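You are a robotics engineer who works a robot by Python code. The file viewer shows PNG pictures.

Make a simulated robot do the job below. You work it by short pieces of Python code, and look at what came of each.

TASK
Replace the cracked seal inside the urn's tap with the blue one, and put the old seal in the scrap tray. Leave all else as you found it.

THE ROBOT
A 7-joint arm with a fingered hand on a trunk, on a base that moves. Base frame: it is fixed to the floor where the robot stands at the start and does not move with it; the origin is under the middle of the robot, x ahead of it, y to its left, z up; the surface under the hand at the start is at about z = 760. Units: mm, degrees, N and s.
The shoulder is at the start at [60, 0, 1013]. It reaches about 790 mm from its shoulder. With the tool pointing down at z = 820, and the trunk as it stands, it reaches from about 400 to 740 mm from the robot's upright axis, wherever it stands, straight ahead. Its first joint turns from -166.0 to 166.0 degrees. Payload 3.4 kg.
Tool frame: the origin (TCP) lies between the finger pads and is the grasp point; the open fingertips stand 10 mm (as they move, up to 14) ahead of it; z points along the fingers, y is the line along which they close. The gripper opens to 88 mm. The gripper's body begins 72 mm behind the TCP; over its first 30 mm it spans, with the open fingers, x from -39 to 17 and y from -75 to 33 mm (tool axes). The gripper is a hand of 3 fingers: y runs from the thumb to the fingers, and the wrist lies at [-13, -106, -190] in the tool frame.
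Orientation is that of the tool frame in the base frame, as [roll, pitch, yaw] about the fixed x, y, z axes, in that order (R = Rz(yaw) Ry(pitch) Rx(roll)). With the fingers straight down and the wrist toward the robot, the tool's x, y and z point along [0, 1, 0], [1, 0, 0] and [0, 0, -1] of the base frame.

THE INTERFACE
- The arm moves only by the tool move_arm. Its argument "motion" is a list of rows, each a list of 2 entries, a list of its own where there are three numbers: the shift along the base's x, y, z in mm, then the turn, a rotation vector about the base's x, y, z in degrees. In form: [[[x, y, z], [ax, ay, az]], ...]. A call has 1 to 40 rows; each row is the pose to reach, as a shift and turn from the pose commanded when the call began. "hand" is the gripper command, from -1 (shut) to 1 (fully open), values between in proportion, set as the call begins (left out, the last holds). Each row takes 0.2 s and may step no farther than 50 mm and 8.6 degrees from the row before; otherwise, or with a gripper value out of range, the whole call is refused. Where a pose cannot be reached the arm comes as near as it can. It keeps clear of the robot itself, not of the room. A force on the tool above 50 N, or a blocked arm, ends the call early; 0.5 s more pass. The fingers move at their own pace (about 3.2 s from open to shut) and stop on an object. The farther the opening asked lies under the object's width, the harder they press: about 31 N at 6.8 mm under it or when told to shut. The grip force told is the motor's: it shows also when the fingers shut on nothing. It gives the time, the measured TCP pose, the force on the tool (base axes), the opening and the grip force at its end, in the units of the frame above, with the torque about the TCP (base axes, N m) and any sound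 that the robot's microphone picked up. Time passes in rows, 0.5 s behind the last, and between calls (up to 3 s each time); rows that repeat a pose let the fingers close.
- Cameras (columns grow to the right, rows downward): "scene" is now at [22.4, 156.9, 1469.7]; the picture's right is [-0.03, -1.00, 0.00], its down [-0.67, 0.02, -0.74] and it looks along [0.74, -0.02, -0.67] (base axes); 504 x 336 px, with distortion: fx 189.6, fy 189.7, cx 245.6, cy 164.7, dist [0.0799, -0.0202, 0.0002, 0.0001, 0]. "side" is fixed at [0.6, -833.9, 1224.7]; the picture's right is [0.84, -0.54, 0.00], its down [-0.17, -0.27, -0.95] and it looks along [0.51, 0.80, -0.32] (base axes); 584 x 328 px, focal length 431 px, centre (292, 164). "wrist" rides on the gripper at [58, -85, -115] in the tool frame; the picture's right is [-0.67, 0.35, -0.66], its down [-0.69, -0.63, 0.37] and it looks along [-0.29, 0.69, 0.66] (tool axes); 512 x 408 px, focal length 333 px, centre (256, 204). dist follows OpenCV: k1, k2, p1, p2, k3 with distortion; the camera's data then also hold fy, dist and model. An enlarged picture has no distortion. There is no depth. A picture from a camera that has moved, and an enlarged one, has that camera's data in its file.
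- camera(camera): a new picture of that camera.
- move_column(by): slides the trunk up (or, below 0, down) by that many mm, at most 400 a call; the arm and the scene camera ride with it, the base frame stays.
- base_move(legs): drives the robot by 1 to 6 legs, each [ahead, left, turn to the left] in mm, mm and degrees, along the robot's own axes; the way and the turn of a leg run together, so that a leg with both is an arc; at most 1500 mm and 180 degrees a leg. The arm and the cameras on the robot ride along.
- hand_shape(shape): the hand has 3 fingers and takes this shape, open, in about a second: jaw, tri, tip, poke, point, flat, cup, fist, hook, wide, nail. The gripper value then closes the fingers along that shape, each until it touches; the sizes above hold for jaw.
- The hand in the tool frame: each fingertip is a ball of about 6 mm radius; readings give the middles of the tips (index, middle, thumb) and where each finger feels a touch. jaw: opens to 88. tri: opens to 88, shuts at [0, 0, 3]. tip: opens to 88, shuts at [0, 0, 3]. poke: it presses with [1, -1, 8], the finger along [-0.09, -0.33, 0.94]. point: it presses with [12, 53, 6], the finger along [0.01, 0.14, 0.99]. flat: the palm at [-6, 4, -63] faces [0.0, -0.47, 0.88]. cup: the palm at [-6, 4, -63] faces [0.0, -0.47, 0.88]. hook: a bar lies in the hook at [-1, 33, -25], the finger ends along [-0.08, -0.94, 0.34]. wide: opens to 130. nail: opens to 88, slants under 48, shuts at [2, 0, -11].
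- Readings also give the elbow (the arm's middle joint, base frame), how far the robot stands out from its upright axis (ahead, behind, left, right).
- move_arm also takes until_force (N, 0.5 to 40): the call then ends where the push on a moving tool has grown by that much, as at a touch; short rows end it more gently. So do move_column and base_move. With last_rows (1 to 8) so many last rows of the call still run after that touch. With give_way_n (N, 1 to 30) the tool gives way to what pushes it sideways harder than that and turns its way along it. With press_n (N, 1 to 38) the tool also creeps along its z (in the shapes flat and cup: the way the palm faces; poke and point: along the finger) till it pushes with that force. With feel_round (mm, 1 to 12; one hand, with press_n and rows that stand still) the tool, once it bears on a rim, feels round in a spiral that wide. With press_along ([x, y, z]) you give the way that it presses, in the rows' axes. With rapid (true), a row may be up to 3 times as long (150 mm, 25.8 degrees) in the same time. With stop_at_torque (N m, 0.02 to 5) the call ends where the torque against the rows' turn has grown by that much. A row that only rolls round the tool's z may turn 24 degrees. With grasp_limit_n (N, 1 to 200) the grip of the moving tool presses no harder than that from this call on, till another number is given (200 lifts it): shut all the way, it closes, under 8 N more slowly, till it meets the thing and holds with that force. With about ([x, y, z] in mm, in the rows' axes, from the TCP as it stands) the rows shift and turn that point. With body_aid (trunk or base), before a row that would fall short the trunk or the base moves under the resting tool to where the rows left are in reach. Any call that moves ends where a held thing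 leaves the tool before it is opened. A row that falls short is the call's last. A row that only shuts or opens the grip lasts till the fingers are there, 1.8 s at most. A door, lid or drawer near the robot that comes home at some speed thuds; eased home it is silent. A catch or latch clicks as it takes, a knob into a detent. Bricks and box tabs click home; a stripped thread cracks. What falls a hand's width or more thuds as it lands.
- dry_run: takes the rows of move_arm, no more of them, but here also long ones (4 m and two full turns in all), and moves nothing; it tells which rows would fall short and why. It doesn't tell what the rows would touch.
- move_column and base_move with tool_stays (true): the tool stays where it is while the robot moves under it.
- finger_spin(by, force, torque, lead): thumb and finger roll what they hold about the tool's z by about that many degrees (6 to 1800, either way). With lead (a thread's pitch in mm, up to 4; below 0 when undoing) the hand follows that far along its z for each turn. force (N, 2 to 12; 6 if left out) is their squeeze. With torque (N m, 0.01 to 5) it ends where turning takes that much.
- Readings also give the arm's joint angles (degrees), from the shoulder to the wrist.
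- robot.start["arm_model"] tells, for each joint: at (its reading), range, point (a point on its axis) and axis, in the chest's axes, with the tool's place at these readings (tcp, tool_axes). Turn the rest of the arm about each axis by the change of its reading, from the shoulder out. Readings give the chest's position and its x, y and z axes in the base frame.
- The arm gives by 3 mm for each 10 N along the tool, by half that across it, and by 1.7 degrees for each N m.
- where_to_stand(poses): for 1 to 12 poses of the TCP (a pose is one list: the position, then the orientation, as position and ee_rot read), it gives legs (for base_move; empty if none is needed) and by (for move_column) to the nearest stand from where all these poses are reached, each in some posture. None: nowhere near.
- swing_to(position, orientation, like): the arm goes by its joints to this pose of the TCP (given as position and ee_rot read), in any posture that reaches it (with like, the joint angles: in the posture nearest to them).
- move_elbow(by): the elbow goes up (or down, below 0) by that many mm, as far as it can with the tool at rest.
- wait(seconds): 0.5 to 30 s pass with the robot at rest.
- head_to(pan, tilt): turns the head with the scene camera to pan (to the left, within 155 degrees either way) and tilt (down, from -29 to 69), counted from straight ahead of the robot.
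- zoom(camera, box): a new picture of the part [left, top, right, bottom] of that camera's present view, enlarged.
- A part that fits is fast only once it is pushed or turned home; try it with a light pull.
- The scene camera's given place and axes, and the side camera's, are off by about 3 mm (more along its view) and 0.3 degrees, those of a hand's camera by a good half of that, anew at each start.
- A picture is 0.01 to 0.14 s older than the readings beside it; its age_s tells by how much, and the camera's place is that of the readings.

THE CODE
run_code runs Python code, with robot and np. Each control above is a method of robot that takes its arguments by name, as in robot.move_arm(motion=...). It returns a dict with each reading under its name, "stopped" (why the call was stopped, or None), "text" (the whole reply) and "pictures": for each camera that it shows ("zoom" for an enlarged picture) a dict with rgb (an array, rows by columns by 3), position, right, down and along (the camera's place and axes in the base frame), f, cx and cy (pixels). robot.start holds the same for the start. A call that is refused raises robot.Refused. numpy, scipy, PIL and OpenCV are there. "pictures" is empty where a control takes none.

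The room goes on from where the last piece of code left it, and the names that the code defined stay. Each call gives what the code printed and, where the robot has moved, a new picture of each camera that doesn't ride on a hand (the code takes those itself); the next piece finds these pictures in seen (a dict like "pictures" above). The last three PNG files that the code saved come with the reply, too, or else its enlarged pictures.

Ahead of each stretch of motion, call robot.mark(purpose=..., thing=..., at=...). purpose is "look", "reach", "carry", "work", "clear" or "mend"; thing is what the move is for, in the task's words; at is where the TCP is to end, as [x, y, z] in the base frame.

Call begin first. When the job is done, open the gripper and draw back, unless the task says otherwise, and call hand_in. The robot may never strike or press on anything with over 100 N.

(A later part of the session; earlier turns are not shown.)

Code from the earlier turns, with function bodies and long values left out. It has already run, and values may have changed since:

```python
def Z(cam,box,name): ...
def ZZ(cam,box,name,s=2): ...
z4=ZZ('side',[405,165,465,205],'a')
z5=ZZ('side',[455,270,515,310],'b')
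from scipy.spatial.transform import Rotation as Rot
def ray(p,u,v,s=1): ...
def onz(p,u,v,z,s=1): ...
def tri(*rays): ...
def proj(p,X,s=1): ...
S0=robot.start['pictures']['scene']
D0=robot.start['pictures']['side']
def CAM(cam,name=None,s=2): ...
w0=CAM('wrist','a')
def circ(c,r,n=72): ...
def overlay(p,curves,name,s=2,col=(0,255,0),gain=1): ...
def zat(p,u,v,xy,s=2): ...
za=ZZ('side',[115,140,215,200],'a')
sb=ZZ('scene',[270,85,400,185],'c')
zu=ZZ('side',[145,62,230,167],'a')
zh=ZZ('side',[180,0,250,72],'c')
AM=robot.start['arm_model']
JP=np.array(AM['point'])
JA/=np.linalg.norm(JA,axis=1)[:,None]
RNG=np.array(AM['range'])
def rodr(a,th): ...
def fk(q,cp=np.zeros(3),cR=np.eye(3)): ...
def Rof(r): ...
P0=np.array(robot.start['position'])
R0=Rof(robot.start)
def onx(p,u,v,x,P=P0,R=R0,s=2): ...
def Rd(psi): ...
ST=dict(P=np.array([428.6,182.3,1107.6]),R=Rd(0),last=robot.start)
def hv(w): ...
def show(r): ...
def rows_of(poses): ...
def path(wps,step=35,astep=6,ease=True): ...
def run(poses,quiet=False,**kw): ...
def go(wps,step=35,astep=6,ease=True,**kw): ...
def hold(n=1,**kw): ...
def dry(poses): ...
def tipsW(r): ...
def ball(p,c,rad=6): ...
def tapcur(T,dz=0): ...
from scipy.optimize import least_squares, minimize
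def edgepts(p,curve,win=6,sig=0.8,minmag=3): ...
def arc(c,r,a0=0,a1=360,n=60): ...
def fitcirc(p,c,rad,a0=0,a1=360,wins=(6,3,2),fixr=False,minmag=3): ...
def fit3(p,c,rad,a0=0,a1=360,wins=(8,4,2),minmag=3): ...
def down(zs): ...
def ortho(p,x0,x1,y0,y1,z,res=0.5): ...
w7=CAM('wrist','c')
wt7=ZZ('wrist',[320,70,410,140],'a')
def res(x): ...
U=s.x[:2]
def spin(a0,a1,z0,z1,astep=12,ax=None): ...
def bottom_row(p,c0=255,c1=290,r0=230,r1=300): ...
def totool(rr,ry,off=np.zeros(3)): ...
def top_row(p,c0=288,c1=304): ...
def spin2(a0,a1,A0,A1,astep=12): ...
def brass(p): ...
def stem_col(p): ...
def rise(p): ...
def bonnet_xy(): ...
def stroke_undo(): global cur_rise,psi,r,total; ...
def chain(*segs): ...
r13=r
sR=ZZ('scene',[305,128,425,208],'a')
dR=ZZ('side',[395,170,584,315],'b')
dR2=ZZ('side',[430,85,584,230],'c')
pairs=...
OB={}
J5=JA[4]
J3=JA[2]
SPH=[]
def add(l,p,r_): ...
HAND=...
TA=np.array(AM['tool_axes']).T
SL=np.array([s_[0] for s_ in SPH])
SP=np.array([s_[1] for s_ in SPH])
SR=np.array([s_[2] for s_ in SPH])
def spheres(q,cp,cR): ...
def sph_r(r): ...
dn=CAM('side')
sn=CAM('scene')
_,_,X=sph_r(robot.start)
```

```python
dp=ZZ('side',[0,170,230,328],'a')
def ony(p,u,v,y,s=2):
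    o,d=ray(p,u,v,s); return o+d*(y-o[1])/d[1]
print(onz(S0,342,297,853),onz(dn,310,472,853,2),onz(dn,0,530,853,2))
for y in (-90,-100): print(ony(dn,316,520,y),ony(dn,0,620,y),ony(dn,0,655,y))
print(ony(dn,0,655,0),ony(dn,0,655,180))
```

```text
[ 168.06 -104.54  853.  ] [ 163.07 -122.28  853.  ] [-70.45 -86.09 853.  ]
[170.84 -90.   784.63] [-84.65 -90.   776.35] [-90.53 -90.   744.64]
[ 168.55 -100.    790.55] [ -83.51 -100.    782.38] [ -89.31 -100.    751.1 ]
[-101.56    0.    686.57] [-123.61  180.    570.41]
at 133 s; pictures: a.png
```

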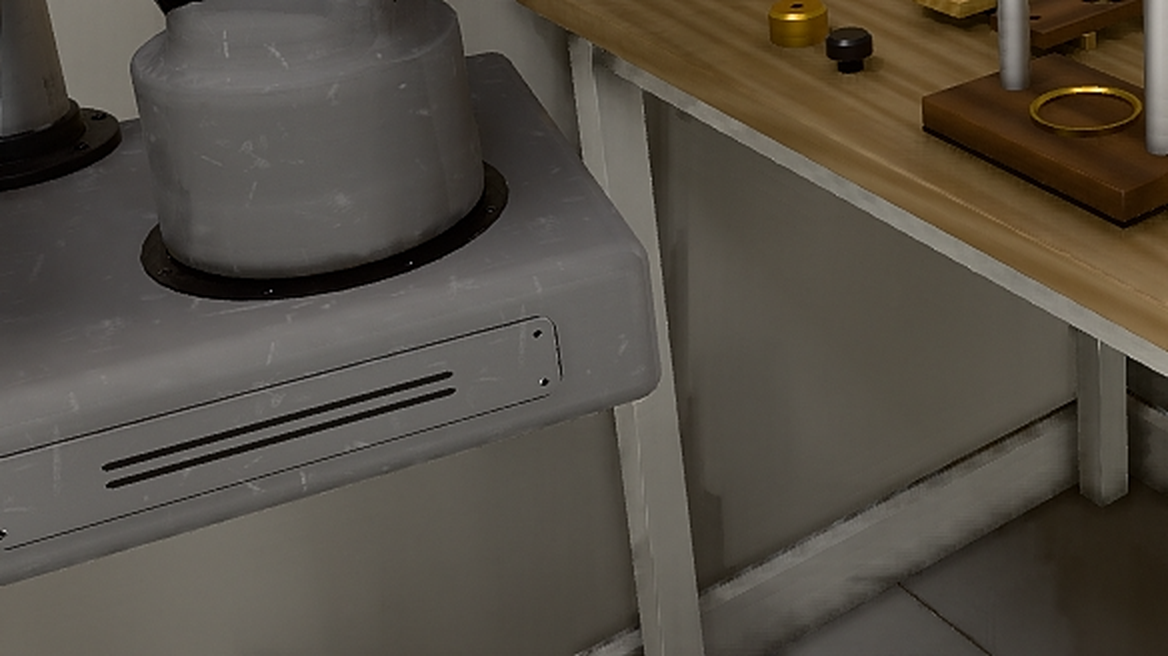

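```python
dG=ZZ('side',[425,205,545,315],'a')
dY=ZZ('side',[470,185,580,305],'b')
def bottle(c,R=30,Rn=24.5): return [circ([*c[:2],z],r_) for z,r_ in ((762,R-1),(840,R),(873,R),(885,R-0.5),(903,Rn),(918,Rn))]
cur=bottle(OB['green'])+bottle(OB['yellow'])+bottle(OB['red'])+[circ([633.7,-471,772.6],11.5),circ([633.7,-471,761],12.5)]
overlay(dG,cur,'a');overlay(dY,cur,'b')
sG=ZZ('scene',[350,135,425,205],'c');overlay(sG,cur,'c')
```

```text
at 133 s; pictures: a.png, b.png, c.png
```

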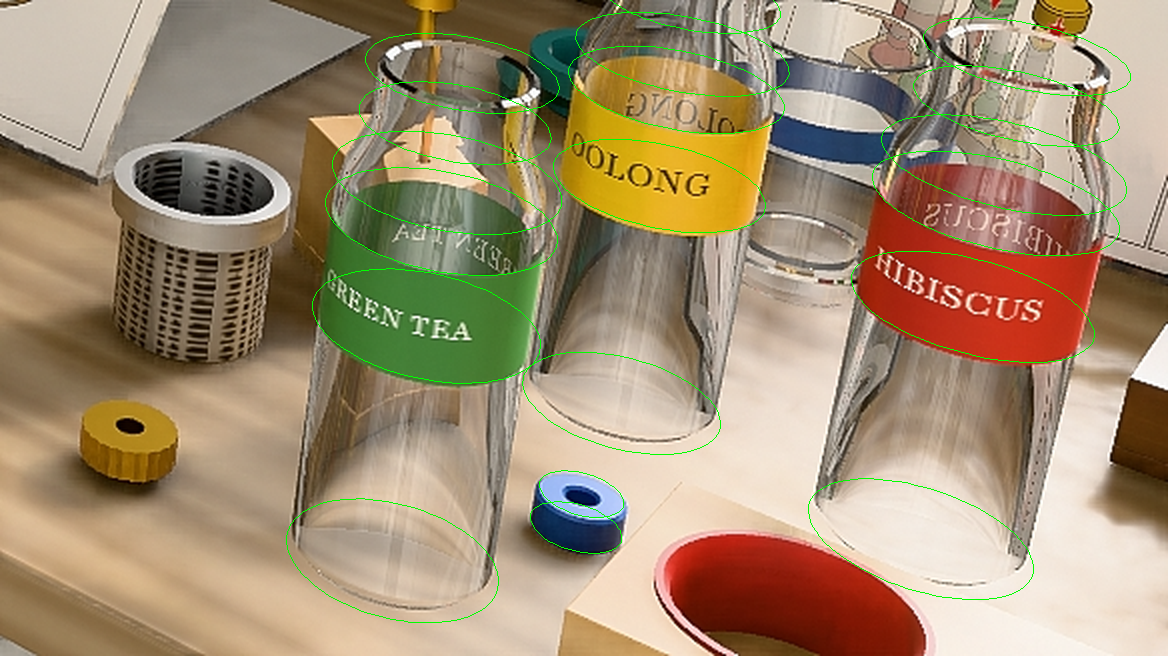

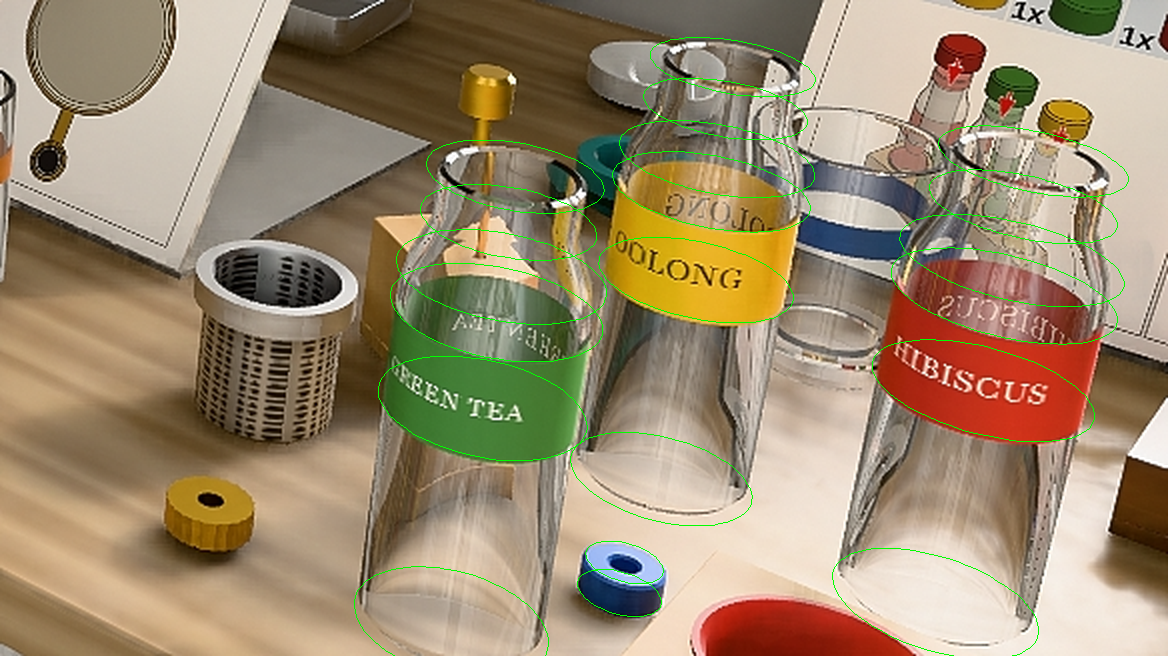

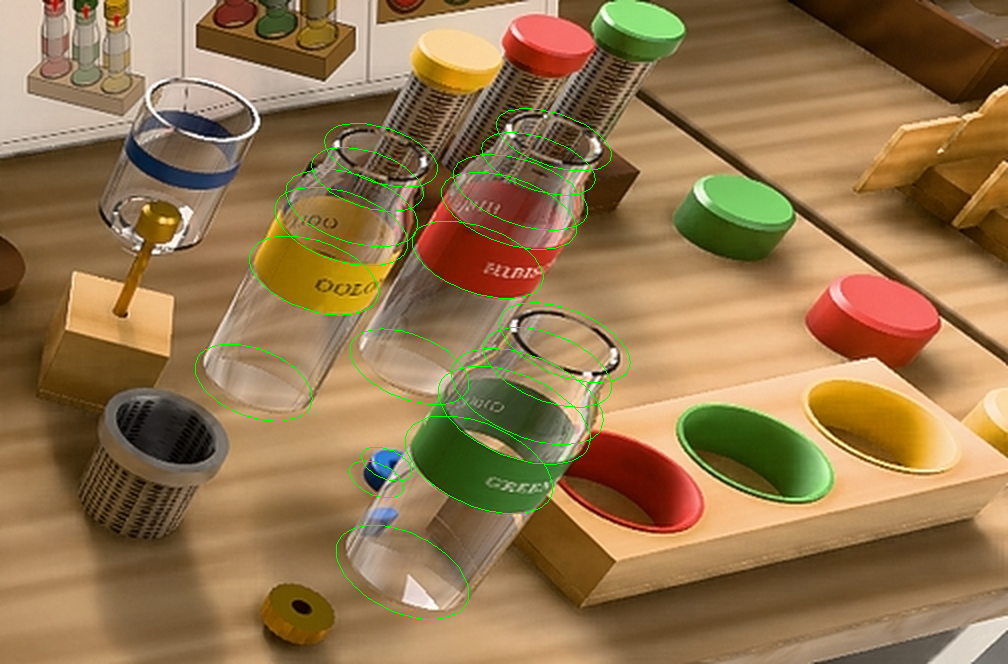

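```python
W6=TA.T@(JP[5]-np.array(AM['tcp'])); A7=TA.T@JA[6]; print(W6,A7)
def handmodel(w=34):
    t=w/2+5.5; k=(t-15.5)
    H=[((0,-t,2),6.3),((0,-t-5,5),3),((0,-22.5-0.78*k,-15),8),((0,-27-0.55*k,-30),7.8),((0,-31.5-0.2*k,-45),9.8),((0,-31,-58),12),((0,-31,-72),13.5),
       ((-5,-40,-100),20),((-20,-35,-98),14),((-8,-15,-90),16),((-33,-28,-83),7),((-15,22,-72),10),((9,18,-72),10),((-15,5,-82),13),((5,3,-82),13),((-20,-14,-88),13),((5,-16,-88),13),
       ((-13,31+0.3*k,-51),7.5),((9,23+0.25*k,-51),7.5),((-12,38.5+0.6*k,-31),8),((8,28+0.5*k,-32),8),((-11,33+0.7*k,-19),6.5),((-10,28.5+0.85*k,-8),7.5),((6,25+0.8*k,-11),7.5),((-9,t,3.5),6),((5,t,3),6),
       ((62,-95,-124),21),((62,-108,-146),8),((32,-85,-125),12)]
    e1=np.array([1.,0,0]);e2=np.cross(A7,e1)
    for tt,rr in ((30,33),(50,33),(68,34),(84,34),(97,31)):
        for a in np.radians(np.arange(0,360,22.5)): H.append((W6+tt*A7+(rr-7)*(np.cos(a)*e1+np.sin(a)*e2),7))
    H.append((W6,50))
    return np.array([h[0] for h in H],float),np.array([h[1] for h in H],float)
HX,HR=handmodel(88)
overlay(zh,[ball(zh,P0+[0,0,1.5]+R0@x,r_) for x,r_ in zip(HX,HR)],'a')
HX,HR=handmodel(20)
dh=ZZ('side',[115,55,215,140],'b');overlay(dh,[ball(dh,np.array(r13['position'])+[0,0,1.5]+Rof(r13)@x,r_) for x,r_ in zip(HX,HR)],'b')
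def sd_cyl(X,c,R,z0,z1):
    d=np.stack([np.linalg.norm(X[:,:2]-np.array(c)[:2],axis=1)-R,np.maximum(z0-X[:,2],X[:,2]-z1)],1)
    return np.minimum(d.max(1),0)+np.linalg.norm(np.maximum(d,0),axis=1)
def sd_box(X,o,e1,e2,e3):
    E=np.array([e1,e2,e3],float);L=np.linalg.norm(E,axis=1);Ax=E/L[:,None];d=np.abs((X-(np.array(o)+E.sum(0)/2))@Ax.T)-L/2
    return np.minimum(d.max(1),0)+np.linalg.norm(np.maximum(d,0),axis=1)
def sd_bottle(X,c): return np.minimum.reduce([sd_cyl(X,c,28.3,700,884),sd_cyl(X,c,25,700,893),sd_cyl(X,c,21,700,918.5)])
def card(BL,BR,up):
    e1=np.array(BR,float)-BL; n=np.cross(up,e1); n=n/np.linalg.norm(n)*6*np.sign(n[0]); return (BL,e1,up,n)
C1=card(np.array([611.7,172,761]),[671,-247,761],np.array([142,20,267.]))
C2=card(np.array([892.5,-355,761]),[1008,-784,761],np.array([144,38,267.]))
OBS=dict(green=lambda X:sd_bottle(X,OB['green']),yellow=lambda X:sd_bottle(X,OB['yellow']),red=lambda X:sd_bottle(X,OB['red']),
 pin=lambda X:np.minimum(sd_cyl(X,OB['pin'],10,700,883),sd_cyl(X,OB['pin'],35,700,812)),filt=lambda X:sd_cyl(X,OB['filt'],30,700,819),
 oglass=lambda X:sd_cyl(X,OB['oglass'],31,700,850),bglass=lambda X:sd_cyl(X,OB['bglass'],32,700,860),nut=lambda X:sd_cyl(X,OB['nut'],16,700,780),
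 rack=lambda X:sd_box(X,[547.5,-521,760],[79,17.4,0],[54,-245,0],[0,0,38.5]),
 card1=lambda X:sd_box(X,*C1),card2=lambda X:sd_box(X,*C2),
 sill=lambda X:sd_box(X,[1045,-275,1000],[100,22,0],[220,-1000,0],[0,0,36]),
 wall=lambda X:1010-X@np.array([0.977,0.215,0]),
 rods=lambda X:np.minimum(sd_cyl(X,[465,126],10,700,1042),sd_cyl(X,[494,-6],10,700,1042)),
 tbase=lambda X:sd_box(X,[405,145,760],[112,25,0],[44,-197,0],[0,0,36]),
 lids=lambda X:np.minimum.reduce([sd_cyl(X,[870,-312],32,700,785),sd_cyl(X,[985,-245],35,700,785),sd_cyl(X,[790,-295],35,700,780)]),
 tubes=lambda X:sd_box(X,[785,-545,760],[60,13,0],[40,-180,0],[0,0,135]),
 urn=lambda X:np.minimum.reduce([sd_cyl(X,U,83,700,1030),sd_cyl(X,U,17,700,1058),sd_cyl(X,[398,452],16,830,888),sd_cyl(X,[398,452],4,830,929)]))
def clear(X,Rr,top=3):
    o=[]
    for n,f in OBS.items():
        d=f(X)-Rr; o.append((round(float(d.min()),1),n,int(d.argmin())))
    return sorted(o)[:top]
SEAL=np.array([633.7,-471.0,772.6])
def Rt(psi,tx,ty): return Rd(psi)@Rot.from_rotvec([tx,ty,0],degrees=True).as_matrix()
HX,HR=handmodel(33);out=[]
for ps_ in range(0,360,4):
  for tx in (-8,-4,0,4):
    for ty in (-9,-6,-3,0,3,6,9):
        R=Rt(ps_,tx,ty);P=SEAL+[0,0,-4]-R@np.array([-1,0,3]); c=clear(P+HX@R.T,HR); out.append((c[0][0],ps_,tx,ty,c))
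out.sort(reverse=True)
for o in out[:14]: print(o)
print([o for o in out if o[2]==0 and o[3]==0][:6])
```

```text
[ -12.73 -105.91 -189.85] [-0.   0.6  0.8]
(7.2, 20, -8, 9, [(7.2, 'green', 5), (9.1, 'yellow', 19), (13.1, 'rack', 4)])
(6.9, 24, -8, 9, [(6.9, 'yellow', 19), (10.0, 'green', 5), (10.9, 'rack', 4)])
(6.8, 20, -4, 9, [(6.8, 'yellow', 19), (8.0, 'green', 26), (14.2, 'rack', 3)])
(6.2, 24, -8, 6, [(6.2, 'yellow', 19), (6.6, 'green', 6), (13.0, 'rack', 4)])
(5.0, 16, -4, 9, [(5.0, 'green', 93), (9.3, 'yellow', 19), (16.5, 'rack', 3)])
(4.8, 28, -8, 9, [(4.8, 'yellow', 19), (9.0, 'rack', 4), (12.0, 'green', 2)])
(4.5, 60, 4, -6, [(4.5, 'yellow', 19), (4.6, 'green', 16), (4.9, 'rack', 2)])
(4.4, 28, -8, 6, [(4.4, 'yellow', 19), (9.2, 'green', 16), (10.9, 'rack', 4)])
(4.4, 24, -4, 9, [(4.4, 'yellow', 19), (10.4, 'green', 26), (12.0, 'rack', 3)])
(4.4, 16, -8, 9, [(4.4, 'green', 5), (11.5, 'yellow', 19), (15.3, 'rack', 4)])
(4.0, 28, -8, 3, [(4.0, 'yellow', 19), (4.8, 'green', 16), (12.5, 'rack', 3)])
(3.7, 100, 4, -3, [(3.7, 'rack', 3), (3.9, 'green', 12), (9.1, 'red', 86)])
(3.7, 24, -4, 6, [(3.7, 'yellow', 19), (6.7, 'green', 93), (13.6, 'rack', 3)])
(3.7, 20, -8, 6, [(3.7, 'green', 6), (8.2, 'yellow', 19), (15.2, 'rack', 4)])
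[(2.1, 96, 0, 0, [(2.1, 'red', 86), (2.3, 'rack', 3), (9.8, 'green', 12)]), (1.1, 60, 0, 0, [(1.1, 'rack', 3), (2.6, 'yellow', 19), (14.0, 'green', 16)]), (0.6, 56, 0, 0, [(0.6, 'yellow', 19), (2.6, 'rack', 3), (12.9, 'green', 16)]), (0.3, 92, 0, 0, [(0.3, 'rack', 3), (6.2, 'red', 86), (11.0, 'green', 12)]), (-0.2, 64, 0, 0, [(-0.2, 'rack', 3), (4.8, 'yellow', 19), (15.1, 'green', 16)]), (-1.0, 52, 0, 0, [(-1.0, 'yellow', 19), (4.2, 'rack', 3), (11.8, 'green', 16)])]
at 133 s; pictures: a.png, b.png
```

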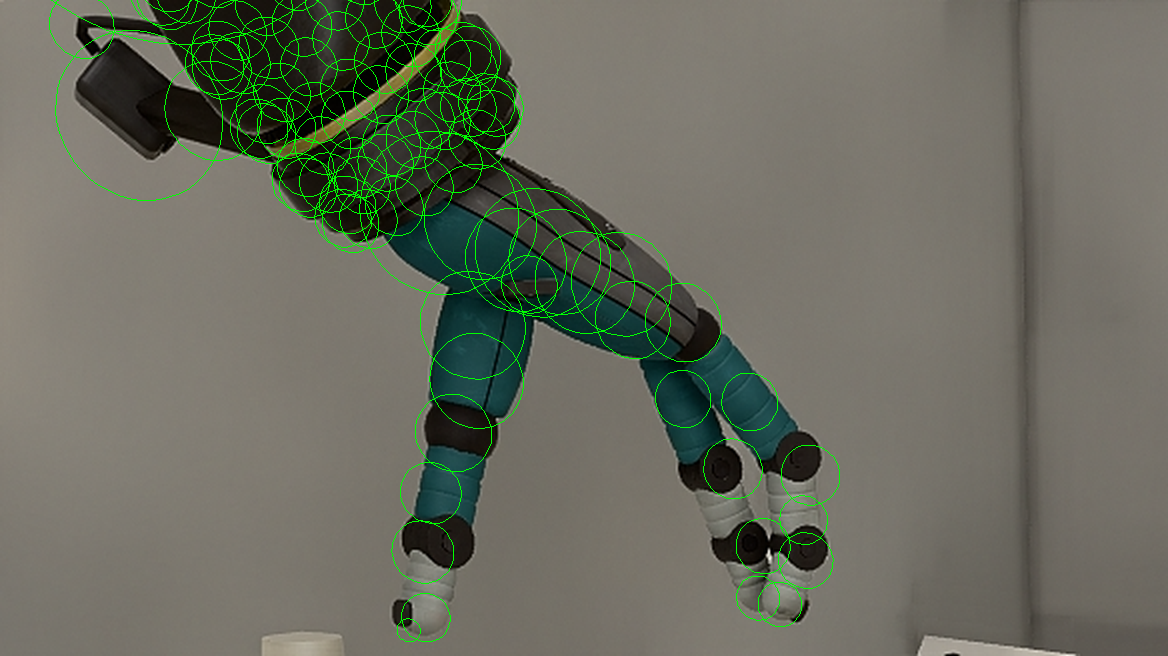

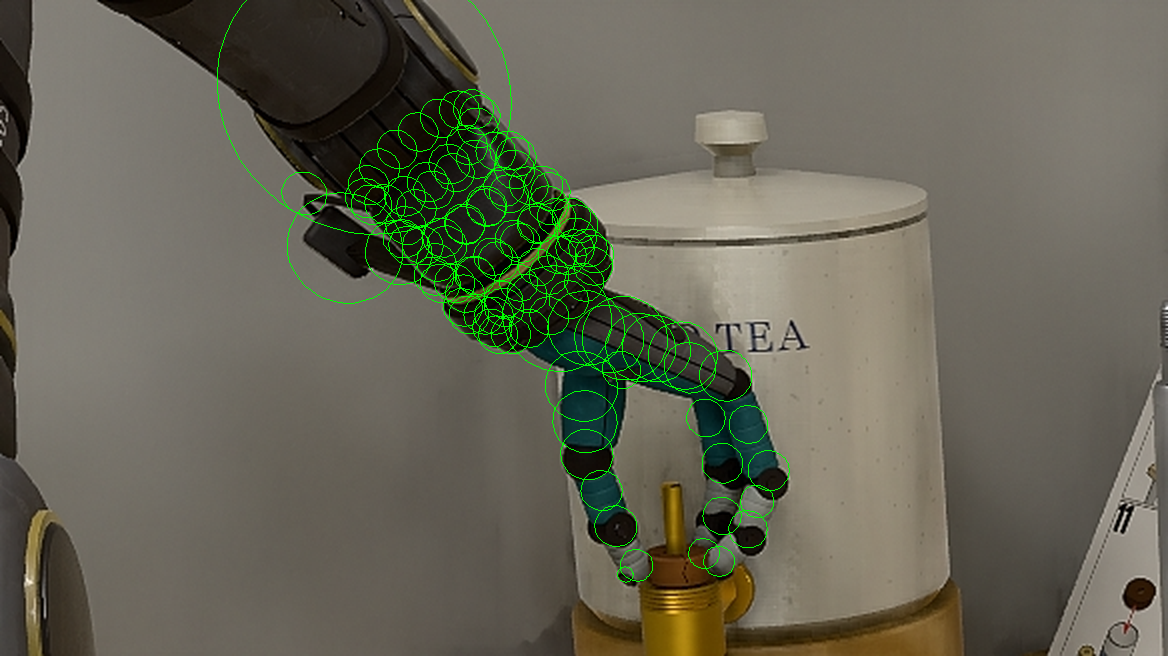

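```python
TRAY=(np.array([905,-127,760.]),np.array([80,17,0.]),np.array([-23,108,0.]))
def sd_tray(X):
    o,a,b=TRAY;h=[0,0,22];ua=a/np.linalg.norm(a)*2;ub=b/np.linalg.norm(b)*2
    return np.minimum.reduce([sd_box(X,o,a,ub,h),sd_box(X,o+b-ub,a,ub,h),sd_box(X,o,ua,b,h),sd_box(X,o+a-ua,ua,b,h)])
# the card's prop: a wedge behind it
def sd_wedge(X):
    e=np.array([0.99,0.14,0]);t=np.array([-0.14,0.99,0]);o=np.array([641,-37,761.]);D=X-o
    n=D@e;z=D[:,2];tt=np.abs(D@t)-135
    return np.maximum.reduce([tt,((n-182)*0.96+z*0.28),(z*0.474-n*0.88)])
OBS['wedge']=sd_wedge
def Rz(a): return Rot.from_euler('z',a,degrees=True).as_matrix()
def ik(P,R,cp,cR,q0,w0=1e-3):
    f=lambda q:np.r_[fk(q,cp,cR)[0]-P,200*Rot.from_matrix(fk(q,cp,cR)[1]@R.T).as_rotvec(),w0*(q-q0)]
    s=least_squares(f,np.clip(q0,RNG[:,0]+.1,RNG[:,1]-.1),bounds=(RNG[:,0],RNG[:,1])); return s.x,np.linalg.norm(s.fun[:6])
DROP=np.array([938,-80,776.])
def alld(X): return np.min([f(X) for f in OBS.values()],0)
def opt_tray(b,zc,h=0):
    cp=np.array([*b,zc]);cR=Rz(h)
    def f(q):
        P,R,X=spheres(q,cp,cR); d=alld(X)-SR; dt=sd_tray(X)-SR
        return np.r_[3*(P-DROP),0.5*np.maximum(0,45-d[4:]),np.maximum(0,8-dt),np.maximum(0,766-(X[:,2]-SR))[4:],25*(R[:,2]-[0,0,-1]),0.05*q[2],0.02*q[4],np.maximum(0,45-q[3])]
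    s=least_squares(f,[-20,60,0,50,0,30,0],bounds=(RNG[:,0]+3,RNG[:,1]-3)); P,R,X=spheres(s.x,cp,cR)
    return s.x,P,R,clear(X,SR)
Rs=Rt(20,-5,11);Ps=SEAL+[0,0,-1]
for b in ((230,-330),(260,-330),(290,-330),(230,-400),(260,-400),(290,-400),(260,-470),(290,-470),(320,-520)):
  for zc in (1013,1070):
    q,P,R,c=opt_tray(b,zc)
    qs,e=ik(Ps,Rs,np.array([*b,zc]),Rz(0),np.array([30,20,0,120,40,30,-40.]))
    print(b,zc,q.round(0),P.round(0),'tilt',np.degrees(np.arccos(-R[2,2])).round(0),c[:2],'| seal',qs.round(0),round(e,1))
```

```text
(230, -330) 1013 [-25.  81. -18.  28.  18.  32.  29.] [936. -81. 780.] tilt 17.0 [(-30.7, 'card1', 15), (-30.6, 'wedge', 15)] | seal [  58.   34.   16.  122.   69.   36. -124.] 0.0
(230, -330) 1070 [-18.  88.  -7.  29.  38.  22.   7.] [936. -82. 779.] tilt 31.0 [(-33.5, 'card1', 15), (-5.2, 'wedge', 18)] | seal [ 87.  60.  45. 118.  22.  14. -97.] 0.0
(260, -330) 1013 [-35.  75. -32.  43.  29.  32.  24.] [937. -80. 778.] tilt 10.0 [(-35.3, 'card1', 15), (-29.1, 'wedge', 15)] | seal [  57.   31.   11.  127.   72.   39. -129.] 0.0
(260, -330) 1070 [-27.  81. -14.  39.   7.  25.  32.] [937. -81. 778.] tilt 12.0 [(-35.1, 'card1', 15), (-25.6, 'wedge', 15)] | seal [ 93.  59.  46. 123.  20.  14. -99.] 0.0
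(290, -330) 1013 [-30.  69. -24.  50.  45.  35. -13.] [937. -80. 777.] tilt 13.0 [(-23.0, 'card1', 14), (-22.9, 'wedge', 14)] | seal [  58.   29.    7.  132.   73.   42. -134.] 0.0
(290, -330) 1070 [-45.  81. -44.  51.  41.  28.  28.] [937. -80. 778.] tilt 8.0 [(-36.4, 'card1', 15), (-21.9, 'wedge', 15)] | seal [  99.   58.   47.  127.   18.   14. -101.] 0.0
(230, -400) 1013 [-9. 92. 30. 26. 40. 20. -3.] [937. -84. 780.] tilt 62.0 [(-0.4, 'card1', 15), (15.5, 'wedge', 21)] | seal [  38.   28.    6.  132.   91.   36. -134.] 0.0
(230, -400) 1070 [-18.  95.  11.  23.  34.  11.  21.] [936. -83. 780.] tilt 53.0 [(-30.5, 'card1', 15), (-2.1, 'wedge', 20)] | seal [ 86.  62.  51. 128.   5.   1. -77.] 0.0
(260, -400) 1013 [ -3.  89.  43.  34.  14.  23. -13.] [937. -82. 779.] tilt 48.0 [(17.7, 'card1', 14), (26.5, 'wedge', 42)] | seal [  39.   26.    3.  138.   92.   39. -139.] 0.0
(260, -400) 1070 [ -4.  98.  45.  30.  29.  18. -15.] [937. -84. 779.] tilt 59.0 [(12.3, 'card1', 15), (23.8, 'wedge', 21)] | seal [ 92.  62.  51. 133.   1.   0. -79.] 0.0
(290, -400) 1013 [-41.  74. -28.  43.  20.  31.  36.] [937. -81. 778.] tilt 13.0 [(-36.2, 'card1', 15), (-28.7, 'wedge', 15)] | seal [  41.   23.    1.  143.   92.   41. -143.] 0.0
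(290, -400) 1070 [-44.  86. -45.  37.  47.  30.  26.] [936. -81. 778.] tilt 14.0 [(-35.7, 'card1', 15), (-29.3, 'wedge', 15)] | seal [ 99.  61.  51. 138.  -1.  -0. -81.] 0.0
(260, -470) 1013 [-22.  88.   7.  29.  73.  18. -10.] [936. -84. 780.] tilt 62.0 [(5.8, 'card1', 15), (17.7, 'wedge', 21)] | seal [  17.   22.   -5.  145.  113.   39. -146.] 0.0
(260, -470) 1070 [ -20.   99.   26.   22. -121.   -9.  169.] [933. -87. 782.] tilt 64.0 [(-4.2, 'card1', 15), (5.4, 'wedge', 21)] | seal [   8.   39.  -13.  140.  124.   48. -155.] 0.0
(290, -470) 1013 [-14.  86.  31.  36.  31.  19. -15.] [937. -82. 779.] tilt 47.0 [(25.1, 'card1', 15), (26.8, 'wedge', 42)] | seal [ -35.   41.  -57.  147.  115.   67. -132.] 12.8
(290, -470) 1070 [-13.  96.  41.  32.  32.  11. -10.] [937. -84. 779.] tilt 58.0 [(20.1, 'card1', 15), (25.0, 'wedge', 20)] | seal [   9.   38.  -14.  146.  125.   52. -160.] 0.0
(320, -520) 1013 [-20.  85.  31.  37.  23.  15.  -7.] [937. -81. 778.] tilt 46.0 [(27.6, 'wedge', 42), (30.9, 'card1', 15)] | seal [ -44.   43.  -56.  147.  115.   67. -125.] 44.1
(320, -520) 1070 [-18.  95.  40.  33.  30.   7.  -6.] [937. -84. 779.] tilt 58.0 [(25.5, 'wedge', 20), (27.7, 'card1', 15)] | seal [-75. 100. -54. 147. 164. 101. -95.] 24.6
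at 133 s; pictures: none, as the robot has not moved
```

```python
print('leg',onz(sn,760,512,0,2),onz(sn,757,478,0,2))
def swivel(q,cp,cR,ang):
    # arm spheres with the elbow swung about the shoulder-wrist line
    P,R,X=spheres(q,cp,cR); fr=fk(q,cp,cR)[2]; S=fr[0][0]@JP[1]+fr[0][1]; W=fr[4][0]@JP[5]+fr[4][1]
    M=rodr((W-S)/np.linalg.norm(W-S),np.radians(ang)); m=(SL>=2)&(SL<=4); X=X.copy(); X[m]=(X[m]-S)@M.T+S; return X
def opt_tray(b,zc,h=0,q0=(-30,85,0,37,50,15,-7)):
    cp=np.array([*b,zc]);cR=Rz(h)
    def f(q):
        P,R,X=spheres(q,cp,cR); d=alld(X)-SR; dt=sd_tray(X)-SR
        return np.r_[3*(P-DROP),0.5*np.maximum(0,45-d[4:]),2*np.maximum(0,9-dt),2*np.maximum(0,765-(X[:,2]-SR))[4:],25*(R[:,2]-[0,0,-1]),1*q[2],0.02*q[4],np.maximum(0,45-q[3])]
    s=least_squares(f,q0,bounds=(RNG[:,0]+3,RNG[:,1]-3)); P,R,X=spheres(s.x,cp,cR)
    return s.x,P,R,clear(X,SR),[clear(swivel(s.x,cp,cR,a),SR)[0] for a in (-25,25)]
def plat(b,zc,h):
    g=np.array([[x,y,-228] for x in np.linspace(-100,172,12) for y in np.linspace(-108,186,20)]); X=g@Rz(h).T+[*b,zc]; return clear(X,0)[:2]
DROP=np.array([942,-78,779.])
for b,h in (((300,-520),0),((330,-540),0),((340,-580),0),((350,-620),0)):
  for zc in (1013,1045):
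    q,P,R,c,cs=opt_tray(b,zc,h)
    print(b,zc,q.round(0),P.round(0),'z',R[:,2],'y',R[:,1],c,cs,plat(b,zc,h))
```

```text
leg [ 618.62 -843.44    0.  ] [ 745.69 -903.66    0.  ]
(300, -520) 1013 [-27.  84.   7.  36.  78.  15. -14.] [939. -85. 783.] z [-0.03  0.88 -0.48] y [ 0.98 -0.07 -0.18] [(18.3, 'card1', 15), (26.5, 'wedge', 21), (35.4, 'green', 8)] [(11.3, 'card1', 15), (17.9, 'green', 8)] [(52.9, 'nut', 236), (73.6, 'green', 231)]
(300, -520) 1045 [-28.  91.   6.  29.  84.  14. -19.] [940. -84. 783.] z [ 0.    0.88 -0.47] y [ 0.98 -0.09 -0.17] [(14.5, 'card1', 15), (23.7, 'wedge', 21), (33.3, 'green', 8)] [(8.9, 'card1', 15), (18.7, 'green', 8)] [(64.4, 'nut', 236), (73.6, 'green', 231)]
(330, -540) 1013 [-30.  79.   4.  46.  99.  15. -33.] [939. -85. 783.] z [-0.06  0.88 -0.48] y [ 0.98 -0.04 -0.19] [(25.9, 'card1', 15), (29.9, 'wedge', 21), (45.6, 'lids', 32)] [(15.9, 'card1', 14), (29.9, 'wedge', 21)] [(23.5, 'nut', 237), (43.7, 'green', 233)]
(330, -540) 1045 [-31.  85.   6.  36.  65.  13.  -0.] [939. -85. 783.] z [-0.08  0.85 -0.53] y [ 0.97 -0.06 -0.24] [(19.2, 'card1', 15), (26.4, 'wedge', 20), (49.0, 'lids', 32)] [(12.3, 'card1', 15), (26.4, 'wedge', 20)] [(43.5, 'nut', 237), (43.7, 'green', 233)]
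(340, -580) 1013 [-35.  84.   8.  36.  64.   8.   2.] [939. -84. 783.] z [-0.03  0.86 -0.51] y [ 0.98 -0.08 -0.18] [(21.7, 'card1', 15), (24.6, 'wedge', 20), (37.6, 'green', 8)] [(14.8, 'card1', 15), (24.6, 'wedge', 20)] [(16.5, 'nut', 239), (33.6, 'green', 235)]
(340, -580) 1045 [-37.  91.   3.  29.  97.   8. -25.] [939. -84. 784.] z [ 0.    0.88 -0.47] y [ 0.98 -0.09 -0.16] [(21.5, 'card1', 15), (23.4, 'wedge', 21), (33.6, 'pin', 13)] [(16.0, 'card1', 15), (23.4, 'wedge', 21)] [(33.6, 'green', 235), (40.2, 'nut', 239)]
(350, -620) 1013 [-42.  89.  -0.  28.  78.   3.   5.] [935. -86. 786.] z [ 0.05  0.91 -0.42] y [ 0.97 -0.15 -0.2 ] [(12.7, 'green', 9), (13.3, 'wedge', 21), (19.2, 'pin', 13)] [(1.7, 'green', 9), (9.7, 'green', 8)] [(23.6, 'green', 238), (26.2, 'rack', 233)]
(350, -620) 1045 [-43.  95.   0.  23. 103.   2. -16.] [931. -89. 788.] z [ 0.07  0.92 -0.39] y [ 0.95 -0.18 -0.25] [(10.6, 'wedge', 21), (17.0, 'green', 9), (17.6, 'card1', 16)] [(6.9, 'green', 9), (10.6, 'wedge', 21)] [(23.6, 'green', 238), (32.1, 'rack', 233)]
at 133 s; pictures: none, as the robot has not moved
```

```python
DROP=np.array([940,-72,773.])
for b,h in (((410,-270),0),((440,-270),0),((470,-270),0),((440,-280),12),((470,-275),12)):
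  for zc in (1085,1115):
    q,P,R,c,cs=opt_tray(b,zc,h,q0=(-20,65,0,70,0,50,0))
    cp=np.array([*b,zc]);qs,e=ik(Ps,Rs,cp,Rz(h),np.array([80,40,0,120,70,50,-120.]))
    print(b,h,zc,q.round(0),P.round(0),'z',R[:,2],'y',R[:,1],c,cs,plat(b,zc,h),'\n   seal',qs.round(0),round(e,1))
```

```text
(410, -270) 0 1085 [ -13.   64.    1.   69.   40.   48. -114.] [940. -72. 776.] z [ 0.07 -0.12 -0.99] y [-0.15  0.98 -0.13] [(26.8, 'wedge', 11), (28.9, 'card1', 13), (50.4, 'oglass', 0)] [(18.1, 'wedge', 11), (24.8, 'card1', 12)] [(7.0, 'oglass', 212), (38.9, 'filt', 223)] 
   seal [  80.   45.    3.  126.   59.   46. -150.] 0.0
(410, -270) 0 1115 [-29.  69.   0.  66. -31.  52. 105.] [939. -70. 778.] z [-0.19  0.16 -0.97] y [ 0.55 -0.8  -0.23] [(15.6, 'wedge', 11), (22.2, 'card1', 13), (45.6, 'wall', 42)] [(11.8, 'card1', 13), (22.0, 'card1', 13)] [(37.0, 'oglass', 212), (46.5, 'green', 220)] 
   seal [  81.   52.    3.  122.   61.   43. -154.] 0.0
(440, -270) 0 1085 [-30.  61.   3.  74. -34.  56. 108.] [939. -70. 777.] z [-0.22  0.1  -0.97] y [ 0.53 -0.82 -0.21] [(26.6, 'wedge', 11), (28.5, 'card1', 13), (32.9, 'oglass', 0)] [(15.9, 'wedge', 11), (22.1, 'wedge', 10)] [(7.0, 'oglass', 191), (38.0, 'filt', 222)] 
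   seal [  83.   44.    0.  127.   57.   47. -153.] 0.0
(440, -270) 0 1115 [-31.  66.   2.  71. -36.  54. 111.] [939. -70. 777.] z [-0.2   0.09 -0.98] y [ 0.53 -0.83 -0.19] [(30.3, 'wedge', 11), (30.8, 'card1', 13), (40.3, 'wall', 42)] [(16.4, 'wedge', 11), (26.9, 'wedge', 10)] [(37.0, 'oglass', 191), (46.9, 'green', 180)] 
   seal [  84.   51.    1.  123.   59.   45. -156.] 0.0
(470, -270) 0 1085 [-35.  57.   1.  83. -37.  53. 117.] [939. -70. 776.] z [-0.17  0.07 -0.98] y [ 0.53 -0.84 -0.15] [(20.0, 'oglass', 0), (30.2, 'wedge', 10), (32.8, 'card1', 13)] [(16.8, 'wedge', 11), (20.0, 'oglass', 0)] [(7.0, 'oglass', 171), (38.0, 'filt', 183)] 
   seal [  87.   44.   -2.  127.   53.   49. -155.] 0.0
(470, -270) 0 1115 [-37.  62.  -0.  81. -38.  51. 120.] [939. -70. 776.] z [-0.15  0.05 -0.99] y [ 0.53 -0.84 -0.13] [(29.4, 'wedge', 10), (33.8, 'card1', 14), (44.1, 'wall', 42)] [(16.9, 'wedge', 11), (39.2, 'card1', 13)] [(37.0, 'oglass', 171), (46.3, 'green', 160)] 
   seal [  88.   51.   -1.  124.   55.   47. -158.] 0.0
(440, -280) 12 1085 [-17.  61.  -1.  72.  -6.  45. -59.] [939. -73. 782.] z [ 0.07 -0.64 -0.76] y [ 0.03  0.76 -0.64] [(32.3, 'oglass', 0), (32.6, 'wedge', 10), (40.9, 'card1', 13)] [(14.4, 'wedge', 11), (26.0, 'wedge', 10)] [(7.0, 'oglass', 209), (38.0, 'filt', 200)] 
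   seal [  91.   45.   -4.  126.   60.   50. -154.] 0.0
(440, -280) 12 1115 [   1.   70.    0.   68.   47.   56. -128.] [940. -72. 775.] z [ 0.02  0.02 -1.  ] y [-0.28  0.96  0.01] [(36.8, 'wedge', 10), (43.8, 'card1', 12), (43.8, 'wall', 18)] [(27.8, 'wedge', 10), (38.9, 'card1', 12)] [(37.0, 'oglass', 209), (60.2, 'green', 160)] 
   seal [  92.   51.   -3.  123.   62.   48. -158.] 0.0
(470, -275) 12 1085 [   1.   56.    0.   90.   59.   45. -131.] [940. -72. 775.] z [ 0.01  0.02 -1.  ] y [-0.07  1.    0.02] [(16.7, 'oglass', 0), (46.6, 'wedge', 10), (47.7, 'card1', 13)] [(16.7, 'oglass', 0), (16.7, 'oglass', 0)] [(7.0, 'oglass', 189), (36.6, 'pin', 220)] 
   seal [  94.   45.   -7.  125.   56.   52. -156.] 0.0
(470, -275) 12 1115 [   1.   64.    0.   81.   52.   51. -134.] [940. -72. 775.] z [ 0.01  0.02 -1.  ] y [-0.26  0.97  0.01] [(42.3, 'oglass', 0), (44.9, 'wall', 18), (56.8, 'wedge', 8)] [(42.3, 'oglass', 0), (42.3, 'oglass', 0)] [(36.9, 'pin', 220), (37.0, 'oglass', 189)] 
   seal [  95.   52.   -5.  122.   58.   50. -159.] 0.0
at 133 s; pictures: none, as the robot has not moved
```

```python
robot.mark(purpose='carry',thing='cracked seal',at=[940,-72,775])
r=robot.move_column(by=101,until_force=12); show(r)
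ST['P']=ST['P']+[0,0,r['chest position'][2]-1012.8]
print(r['chest position'],r['trunk travel left (down, up)'],ST['P'])
dz14=ZZ('side',[150,75,210,145],'b')
wz14=ZZ('wrist',[60,185,380,385],'a')
dz14b=ZZ('side',[158,108,202,138],'c')
r14=r
```

```text
| {'t': 139.9, 'stopped': None, 'position': [398.3, 453.3, 1000.7], 'ee_rot': [-179.9, 0.0, 96.0], 'ft_force': [0.5, -0.2, 0.5], 'ft_torque': [0.0, 0.01, 0.01], 'width': 18.4, 'grasp_force': 8.1, 'fingertips': [[5.4, 13.1, 3.5], [-9.3, 15.1, 4.5], [0.5, -15.2, 1.6]]}
| touch: [[3.4, 9.9, 3.1], [-8.8, 10.5, 4.1], [-0.9, -12.7, 1.8]] ; joint angles: [-72.4, 41.0, -16.9, 75.4, -26.5, 45.9, 71.3]
[-0.4, 1.7, 1114.6] [-588.0, 2.0] [399.4 454.1 999.5]
at 140 s; pictures: scene, side, b.png, a.png, c.png
```

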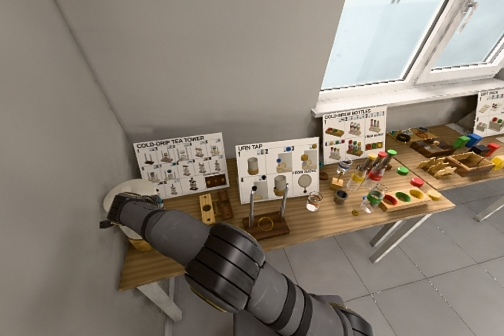

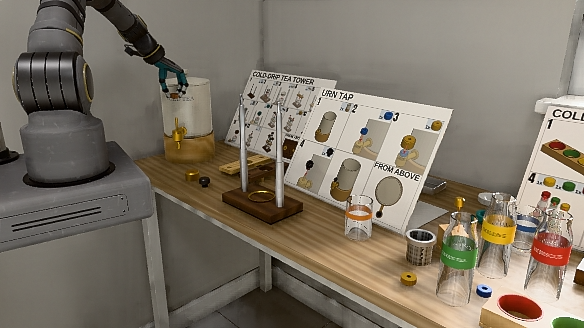

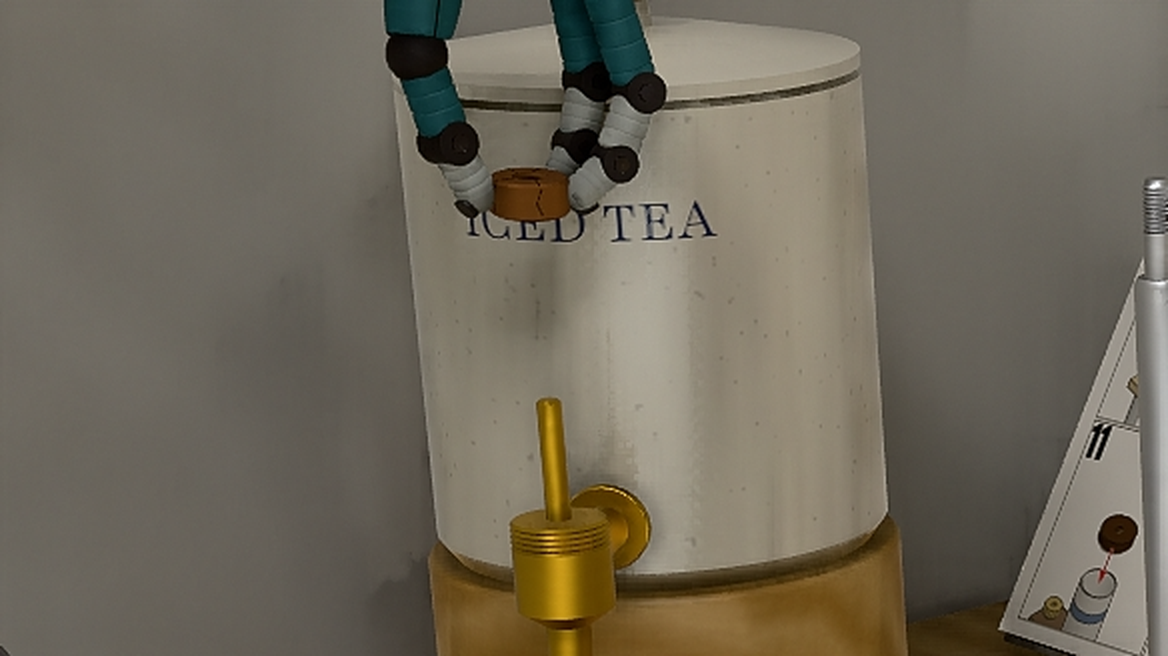

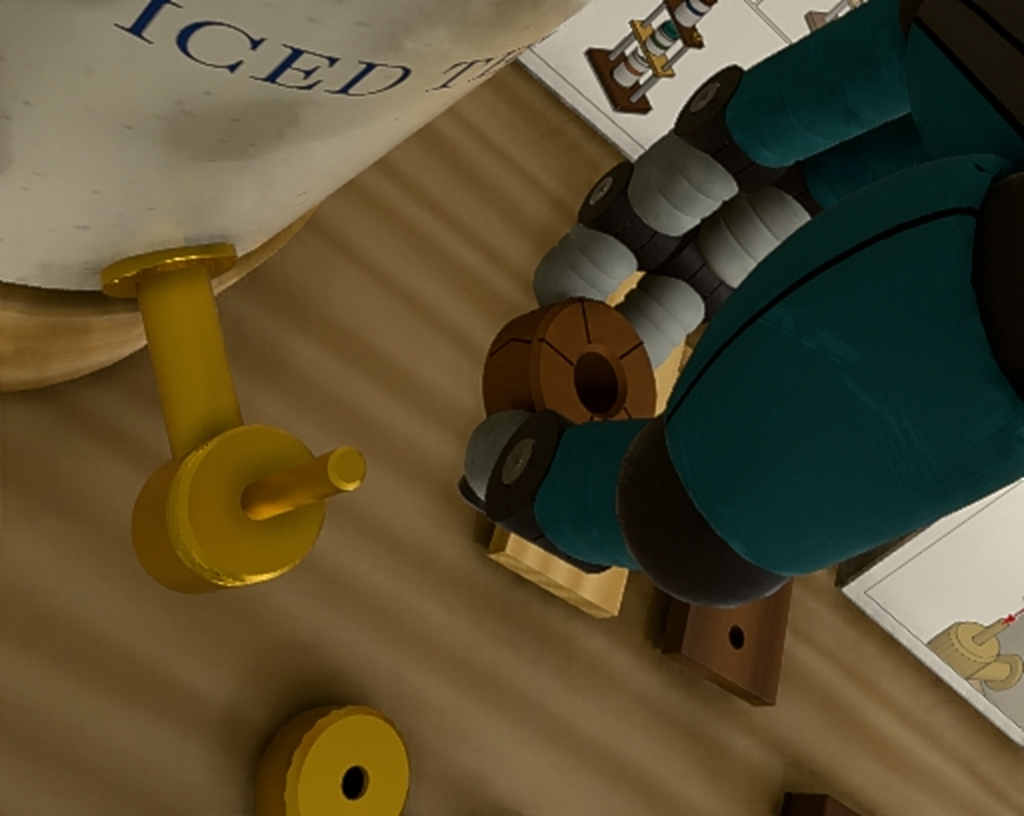

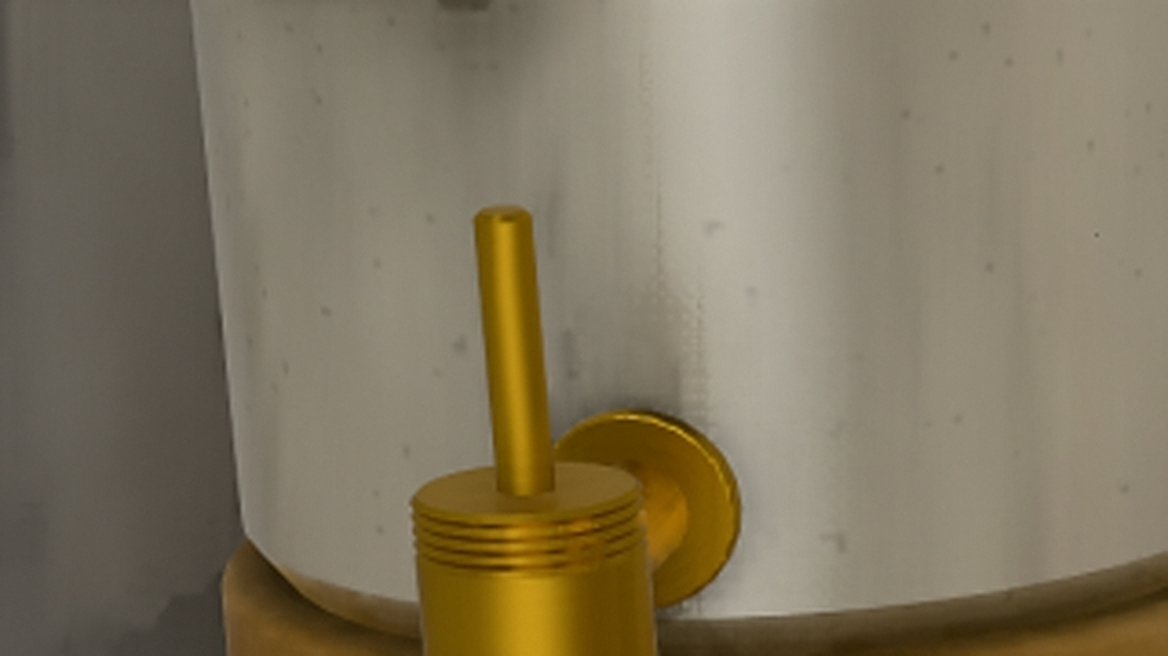

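```python
def simpath(poses,r_=None,w=20,every=1,cp=None,cR=None,q=None,verbose=True):
    r_=r_ or ST['last']; q=np.array(r_['joint angles'] if q is None else q,float)
    cp=np.array(r_['chest position']) if cp is None else cp; cR=np.array(r_['chest axes']).T if cR is None else cR
    hx,hr=handmodel(w); m=(SL<6)&(SL>0)
    for i,(P,R) in enumerate(poses):
        q,e=ik(P,R,cp,cR,q,w0=0.02); _,_,X=spheres(q,cp,cR)
        if verbose and (i%every==0 or i==len(poses)-1): print(i,np.round(P),q.round(0),round(e,1),'arm',clear(X[m],SR[m],1),'hand',clear(P+hx@R.T,hr,2))
    return q
ps=path([([415,370,1075],Rd(25)),([465,225,1100],Rd(58)),([505,100,1100],Rd(88))],step=42,astep=7.5)
simpath(ps,every=2);dry(ps)
r=run(ps)
def legto(x,y,h,cur=None):
    cx,cy,ch=cur if cur is not None else ST['last']['robot x, y, heading']; th=np.radians(h-ch); k=1 if abs(th)<1e-6 else np.sin(th/2)/(th/2)
    v=Rz(-(ch+(h-ch)/2))@np.array([x-cx,y-cy,0])/k; return [round(float(v[0]),1),round(float(v[1]),1),round(float(h-ch),2)]
def resync(r): ST['P']=np.array(r['position'],float);ST['R']=Rof(r);ST['last']=r
l1=legto(230,-326,12,(0,0,0));print(l1)
r=robot.base_move(legs=[l1]); resync(r); print(r['text']); r15=r
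w15=CAM('wrist','a')
```

```text
0 [ 400.  446. 1010.] [-70.  33. -15.  66. -23.  59.  59.] 0.0 arm [(183.4, 'urn', 14)] hand [(30.0, 'urn', 20), (283.8, 'rods', 10)]
2 [ 409.  397. 1060.] [-64.  20. -13.  76. -19.  54.  41.] 0.0 arm [(245.2, 'urn', 14)] hand [(81.4, 'urn', 23), (245.8, 'rods', 10)]
4 [ 424.  338. 1084.] [-54.  10. -12.  85.  -6.  49.  13.] 0.0 arm [(247.9, 'rods', 13)] hand [(138.2, 'urn', 23), (198.3, 'rods', 0)]
6 [ 446.  276. 1096.] [-43.   6. -13.  87.  14.  52. -22.] 0.0 arm [(215.9, 'rods', 13)] hand [(135.4, 'rods', 1), (194.2, 'urn', 23)]
8 [ 468.  216. 1100.] [-32.   9. -16.  83.  31.  63. -52.] 0.0 arm [(204.2, 'rods', 13)] hand [(78.7, 'rods', 1), (249.6, 'urn', 23)]
10 [ 487.  157. 1100.] [-21.  16. -17.  74.  40.  78. -74.] 0.0 arm [(204.4, 'rods', 13)] hand [(50.9, 'rods', 1), (248.9, 'wedge', 22)]
12 [ 502.  108. 1100.] [-11.  25. -17.  62.  44.  93. -87.] 0.0 arm [(200.5, 'rods', 13)] hand [(53.8, 'rods', 25), (245.3, 'card1', 24)]
13 [ 505.  100. 1100.] [ -9.  27. -17.  59.  45.  96. -89.] 0.0 arm [(200.8, 'rods', 13)] hand [(55.3, 'rods', 25), (244.5, 'card1', 24)]
every row is in reach
fingertips at the last pose, as now bent (base frame): [[499.0, 113.0, 1096.0], [513.0, 114.0, 1095.0], [503.0, 84.0, 1097.0]]
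| {'t': 143.1, 'stopped': None, 'position': [503.6, 99.4, 1099.6], 'ee_rot': [179.7, 0.2, 178.0], 'ft_force': [-0.6, 0.8, -0.2], 'ft_torque': [0.03, 0.01, 0.0], 'width': 16.8, 'grasp_force': 8.4, 'fingertips': [[5.4, 13.1, 3.5], [-8.8, 13.8, 4.4], [-0.1, -16.3, 2.9]]}
| touch: [[3.3, 10.0, 3.0], [-8.1, 11.0, 3.9], [-0.8, -12.4, 2.8]] ; joint angles: [-0.6, 25.5, -2.1, 79.2, 39.2, 78.0, -98.8] ; joints allow a turn about the tool's z of: [70.0, -50.0]
[195.0, -348.9, 12.0]
t: 145.6
position: [695.0, -117.9, 1099.2]
ee_rot: [179.8, 0.1, -170.4]
ft_force: [0.7, 0.6, 0.8]
ft_torque: [0.0, -0.02, 0.04]
width: 17.1
grasp_force: 8.1
shape: jaw
fingertips: [[5.4, 13.1, 3.5], [-9.4, 14.9, 3.8], [-0.2, -15.5, 2.3]]
touch: [[3.0, 10.3, 2.5], [-7.4, 10.8, 5.0], [-1.5, -12.6, 2.2]]
joint angles: [-0.6, 25.5, -2.2, 79.2, 39.1, 78.0, -98.7]
elbow: [421.8, -277.6, 1334.1]
trunk travel left (down, up): [-587.0, 3.0]
robot x, y, heading: [220.5, -315.9, 11.6]
stands out: [554.0, 262.0, 269.0, 269.0]
chest position: [221.7, -316.3, 1113.9]
chest axes: [[0.9792, 0.2027, 0.0004], [-0.2027, 0.9792, -0.0009], [-0.0005, 0.0008, 1.0]]
head pan, tilt: [-1.5, 42.4]
at 146 s; pictures: scene, side, a.png
```

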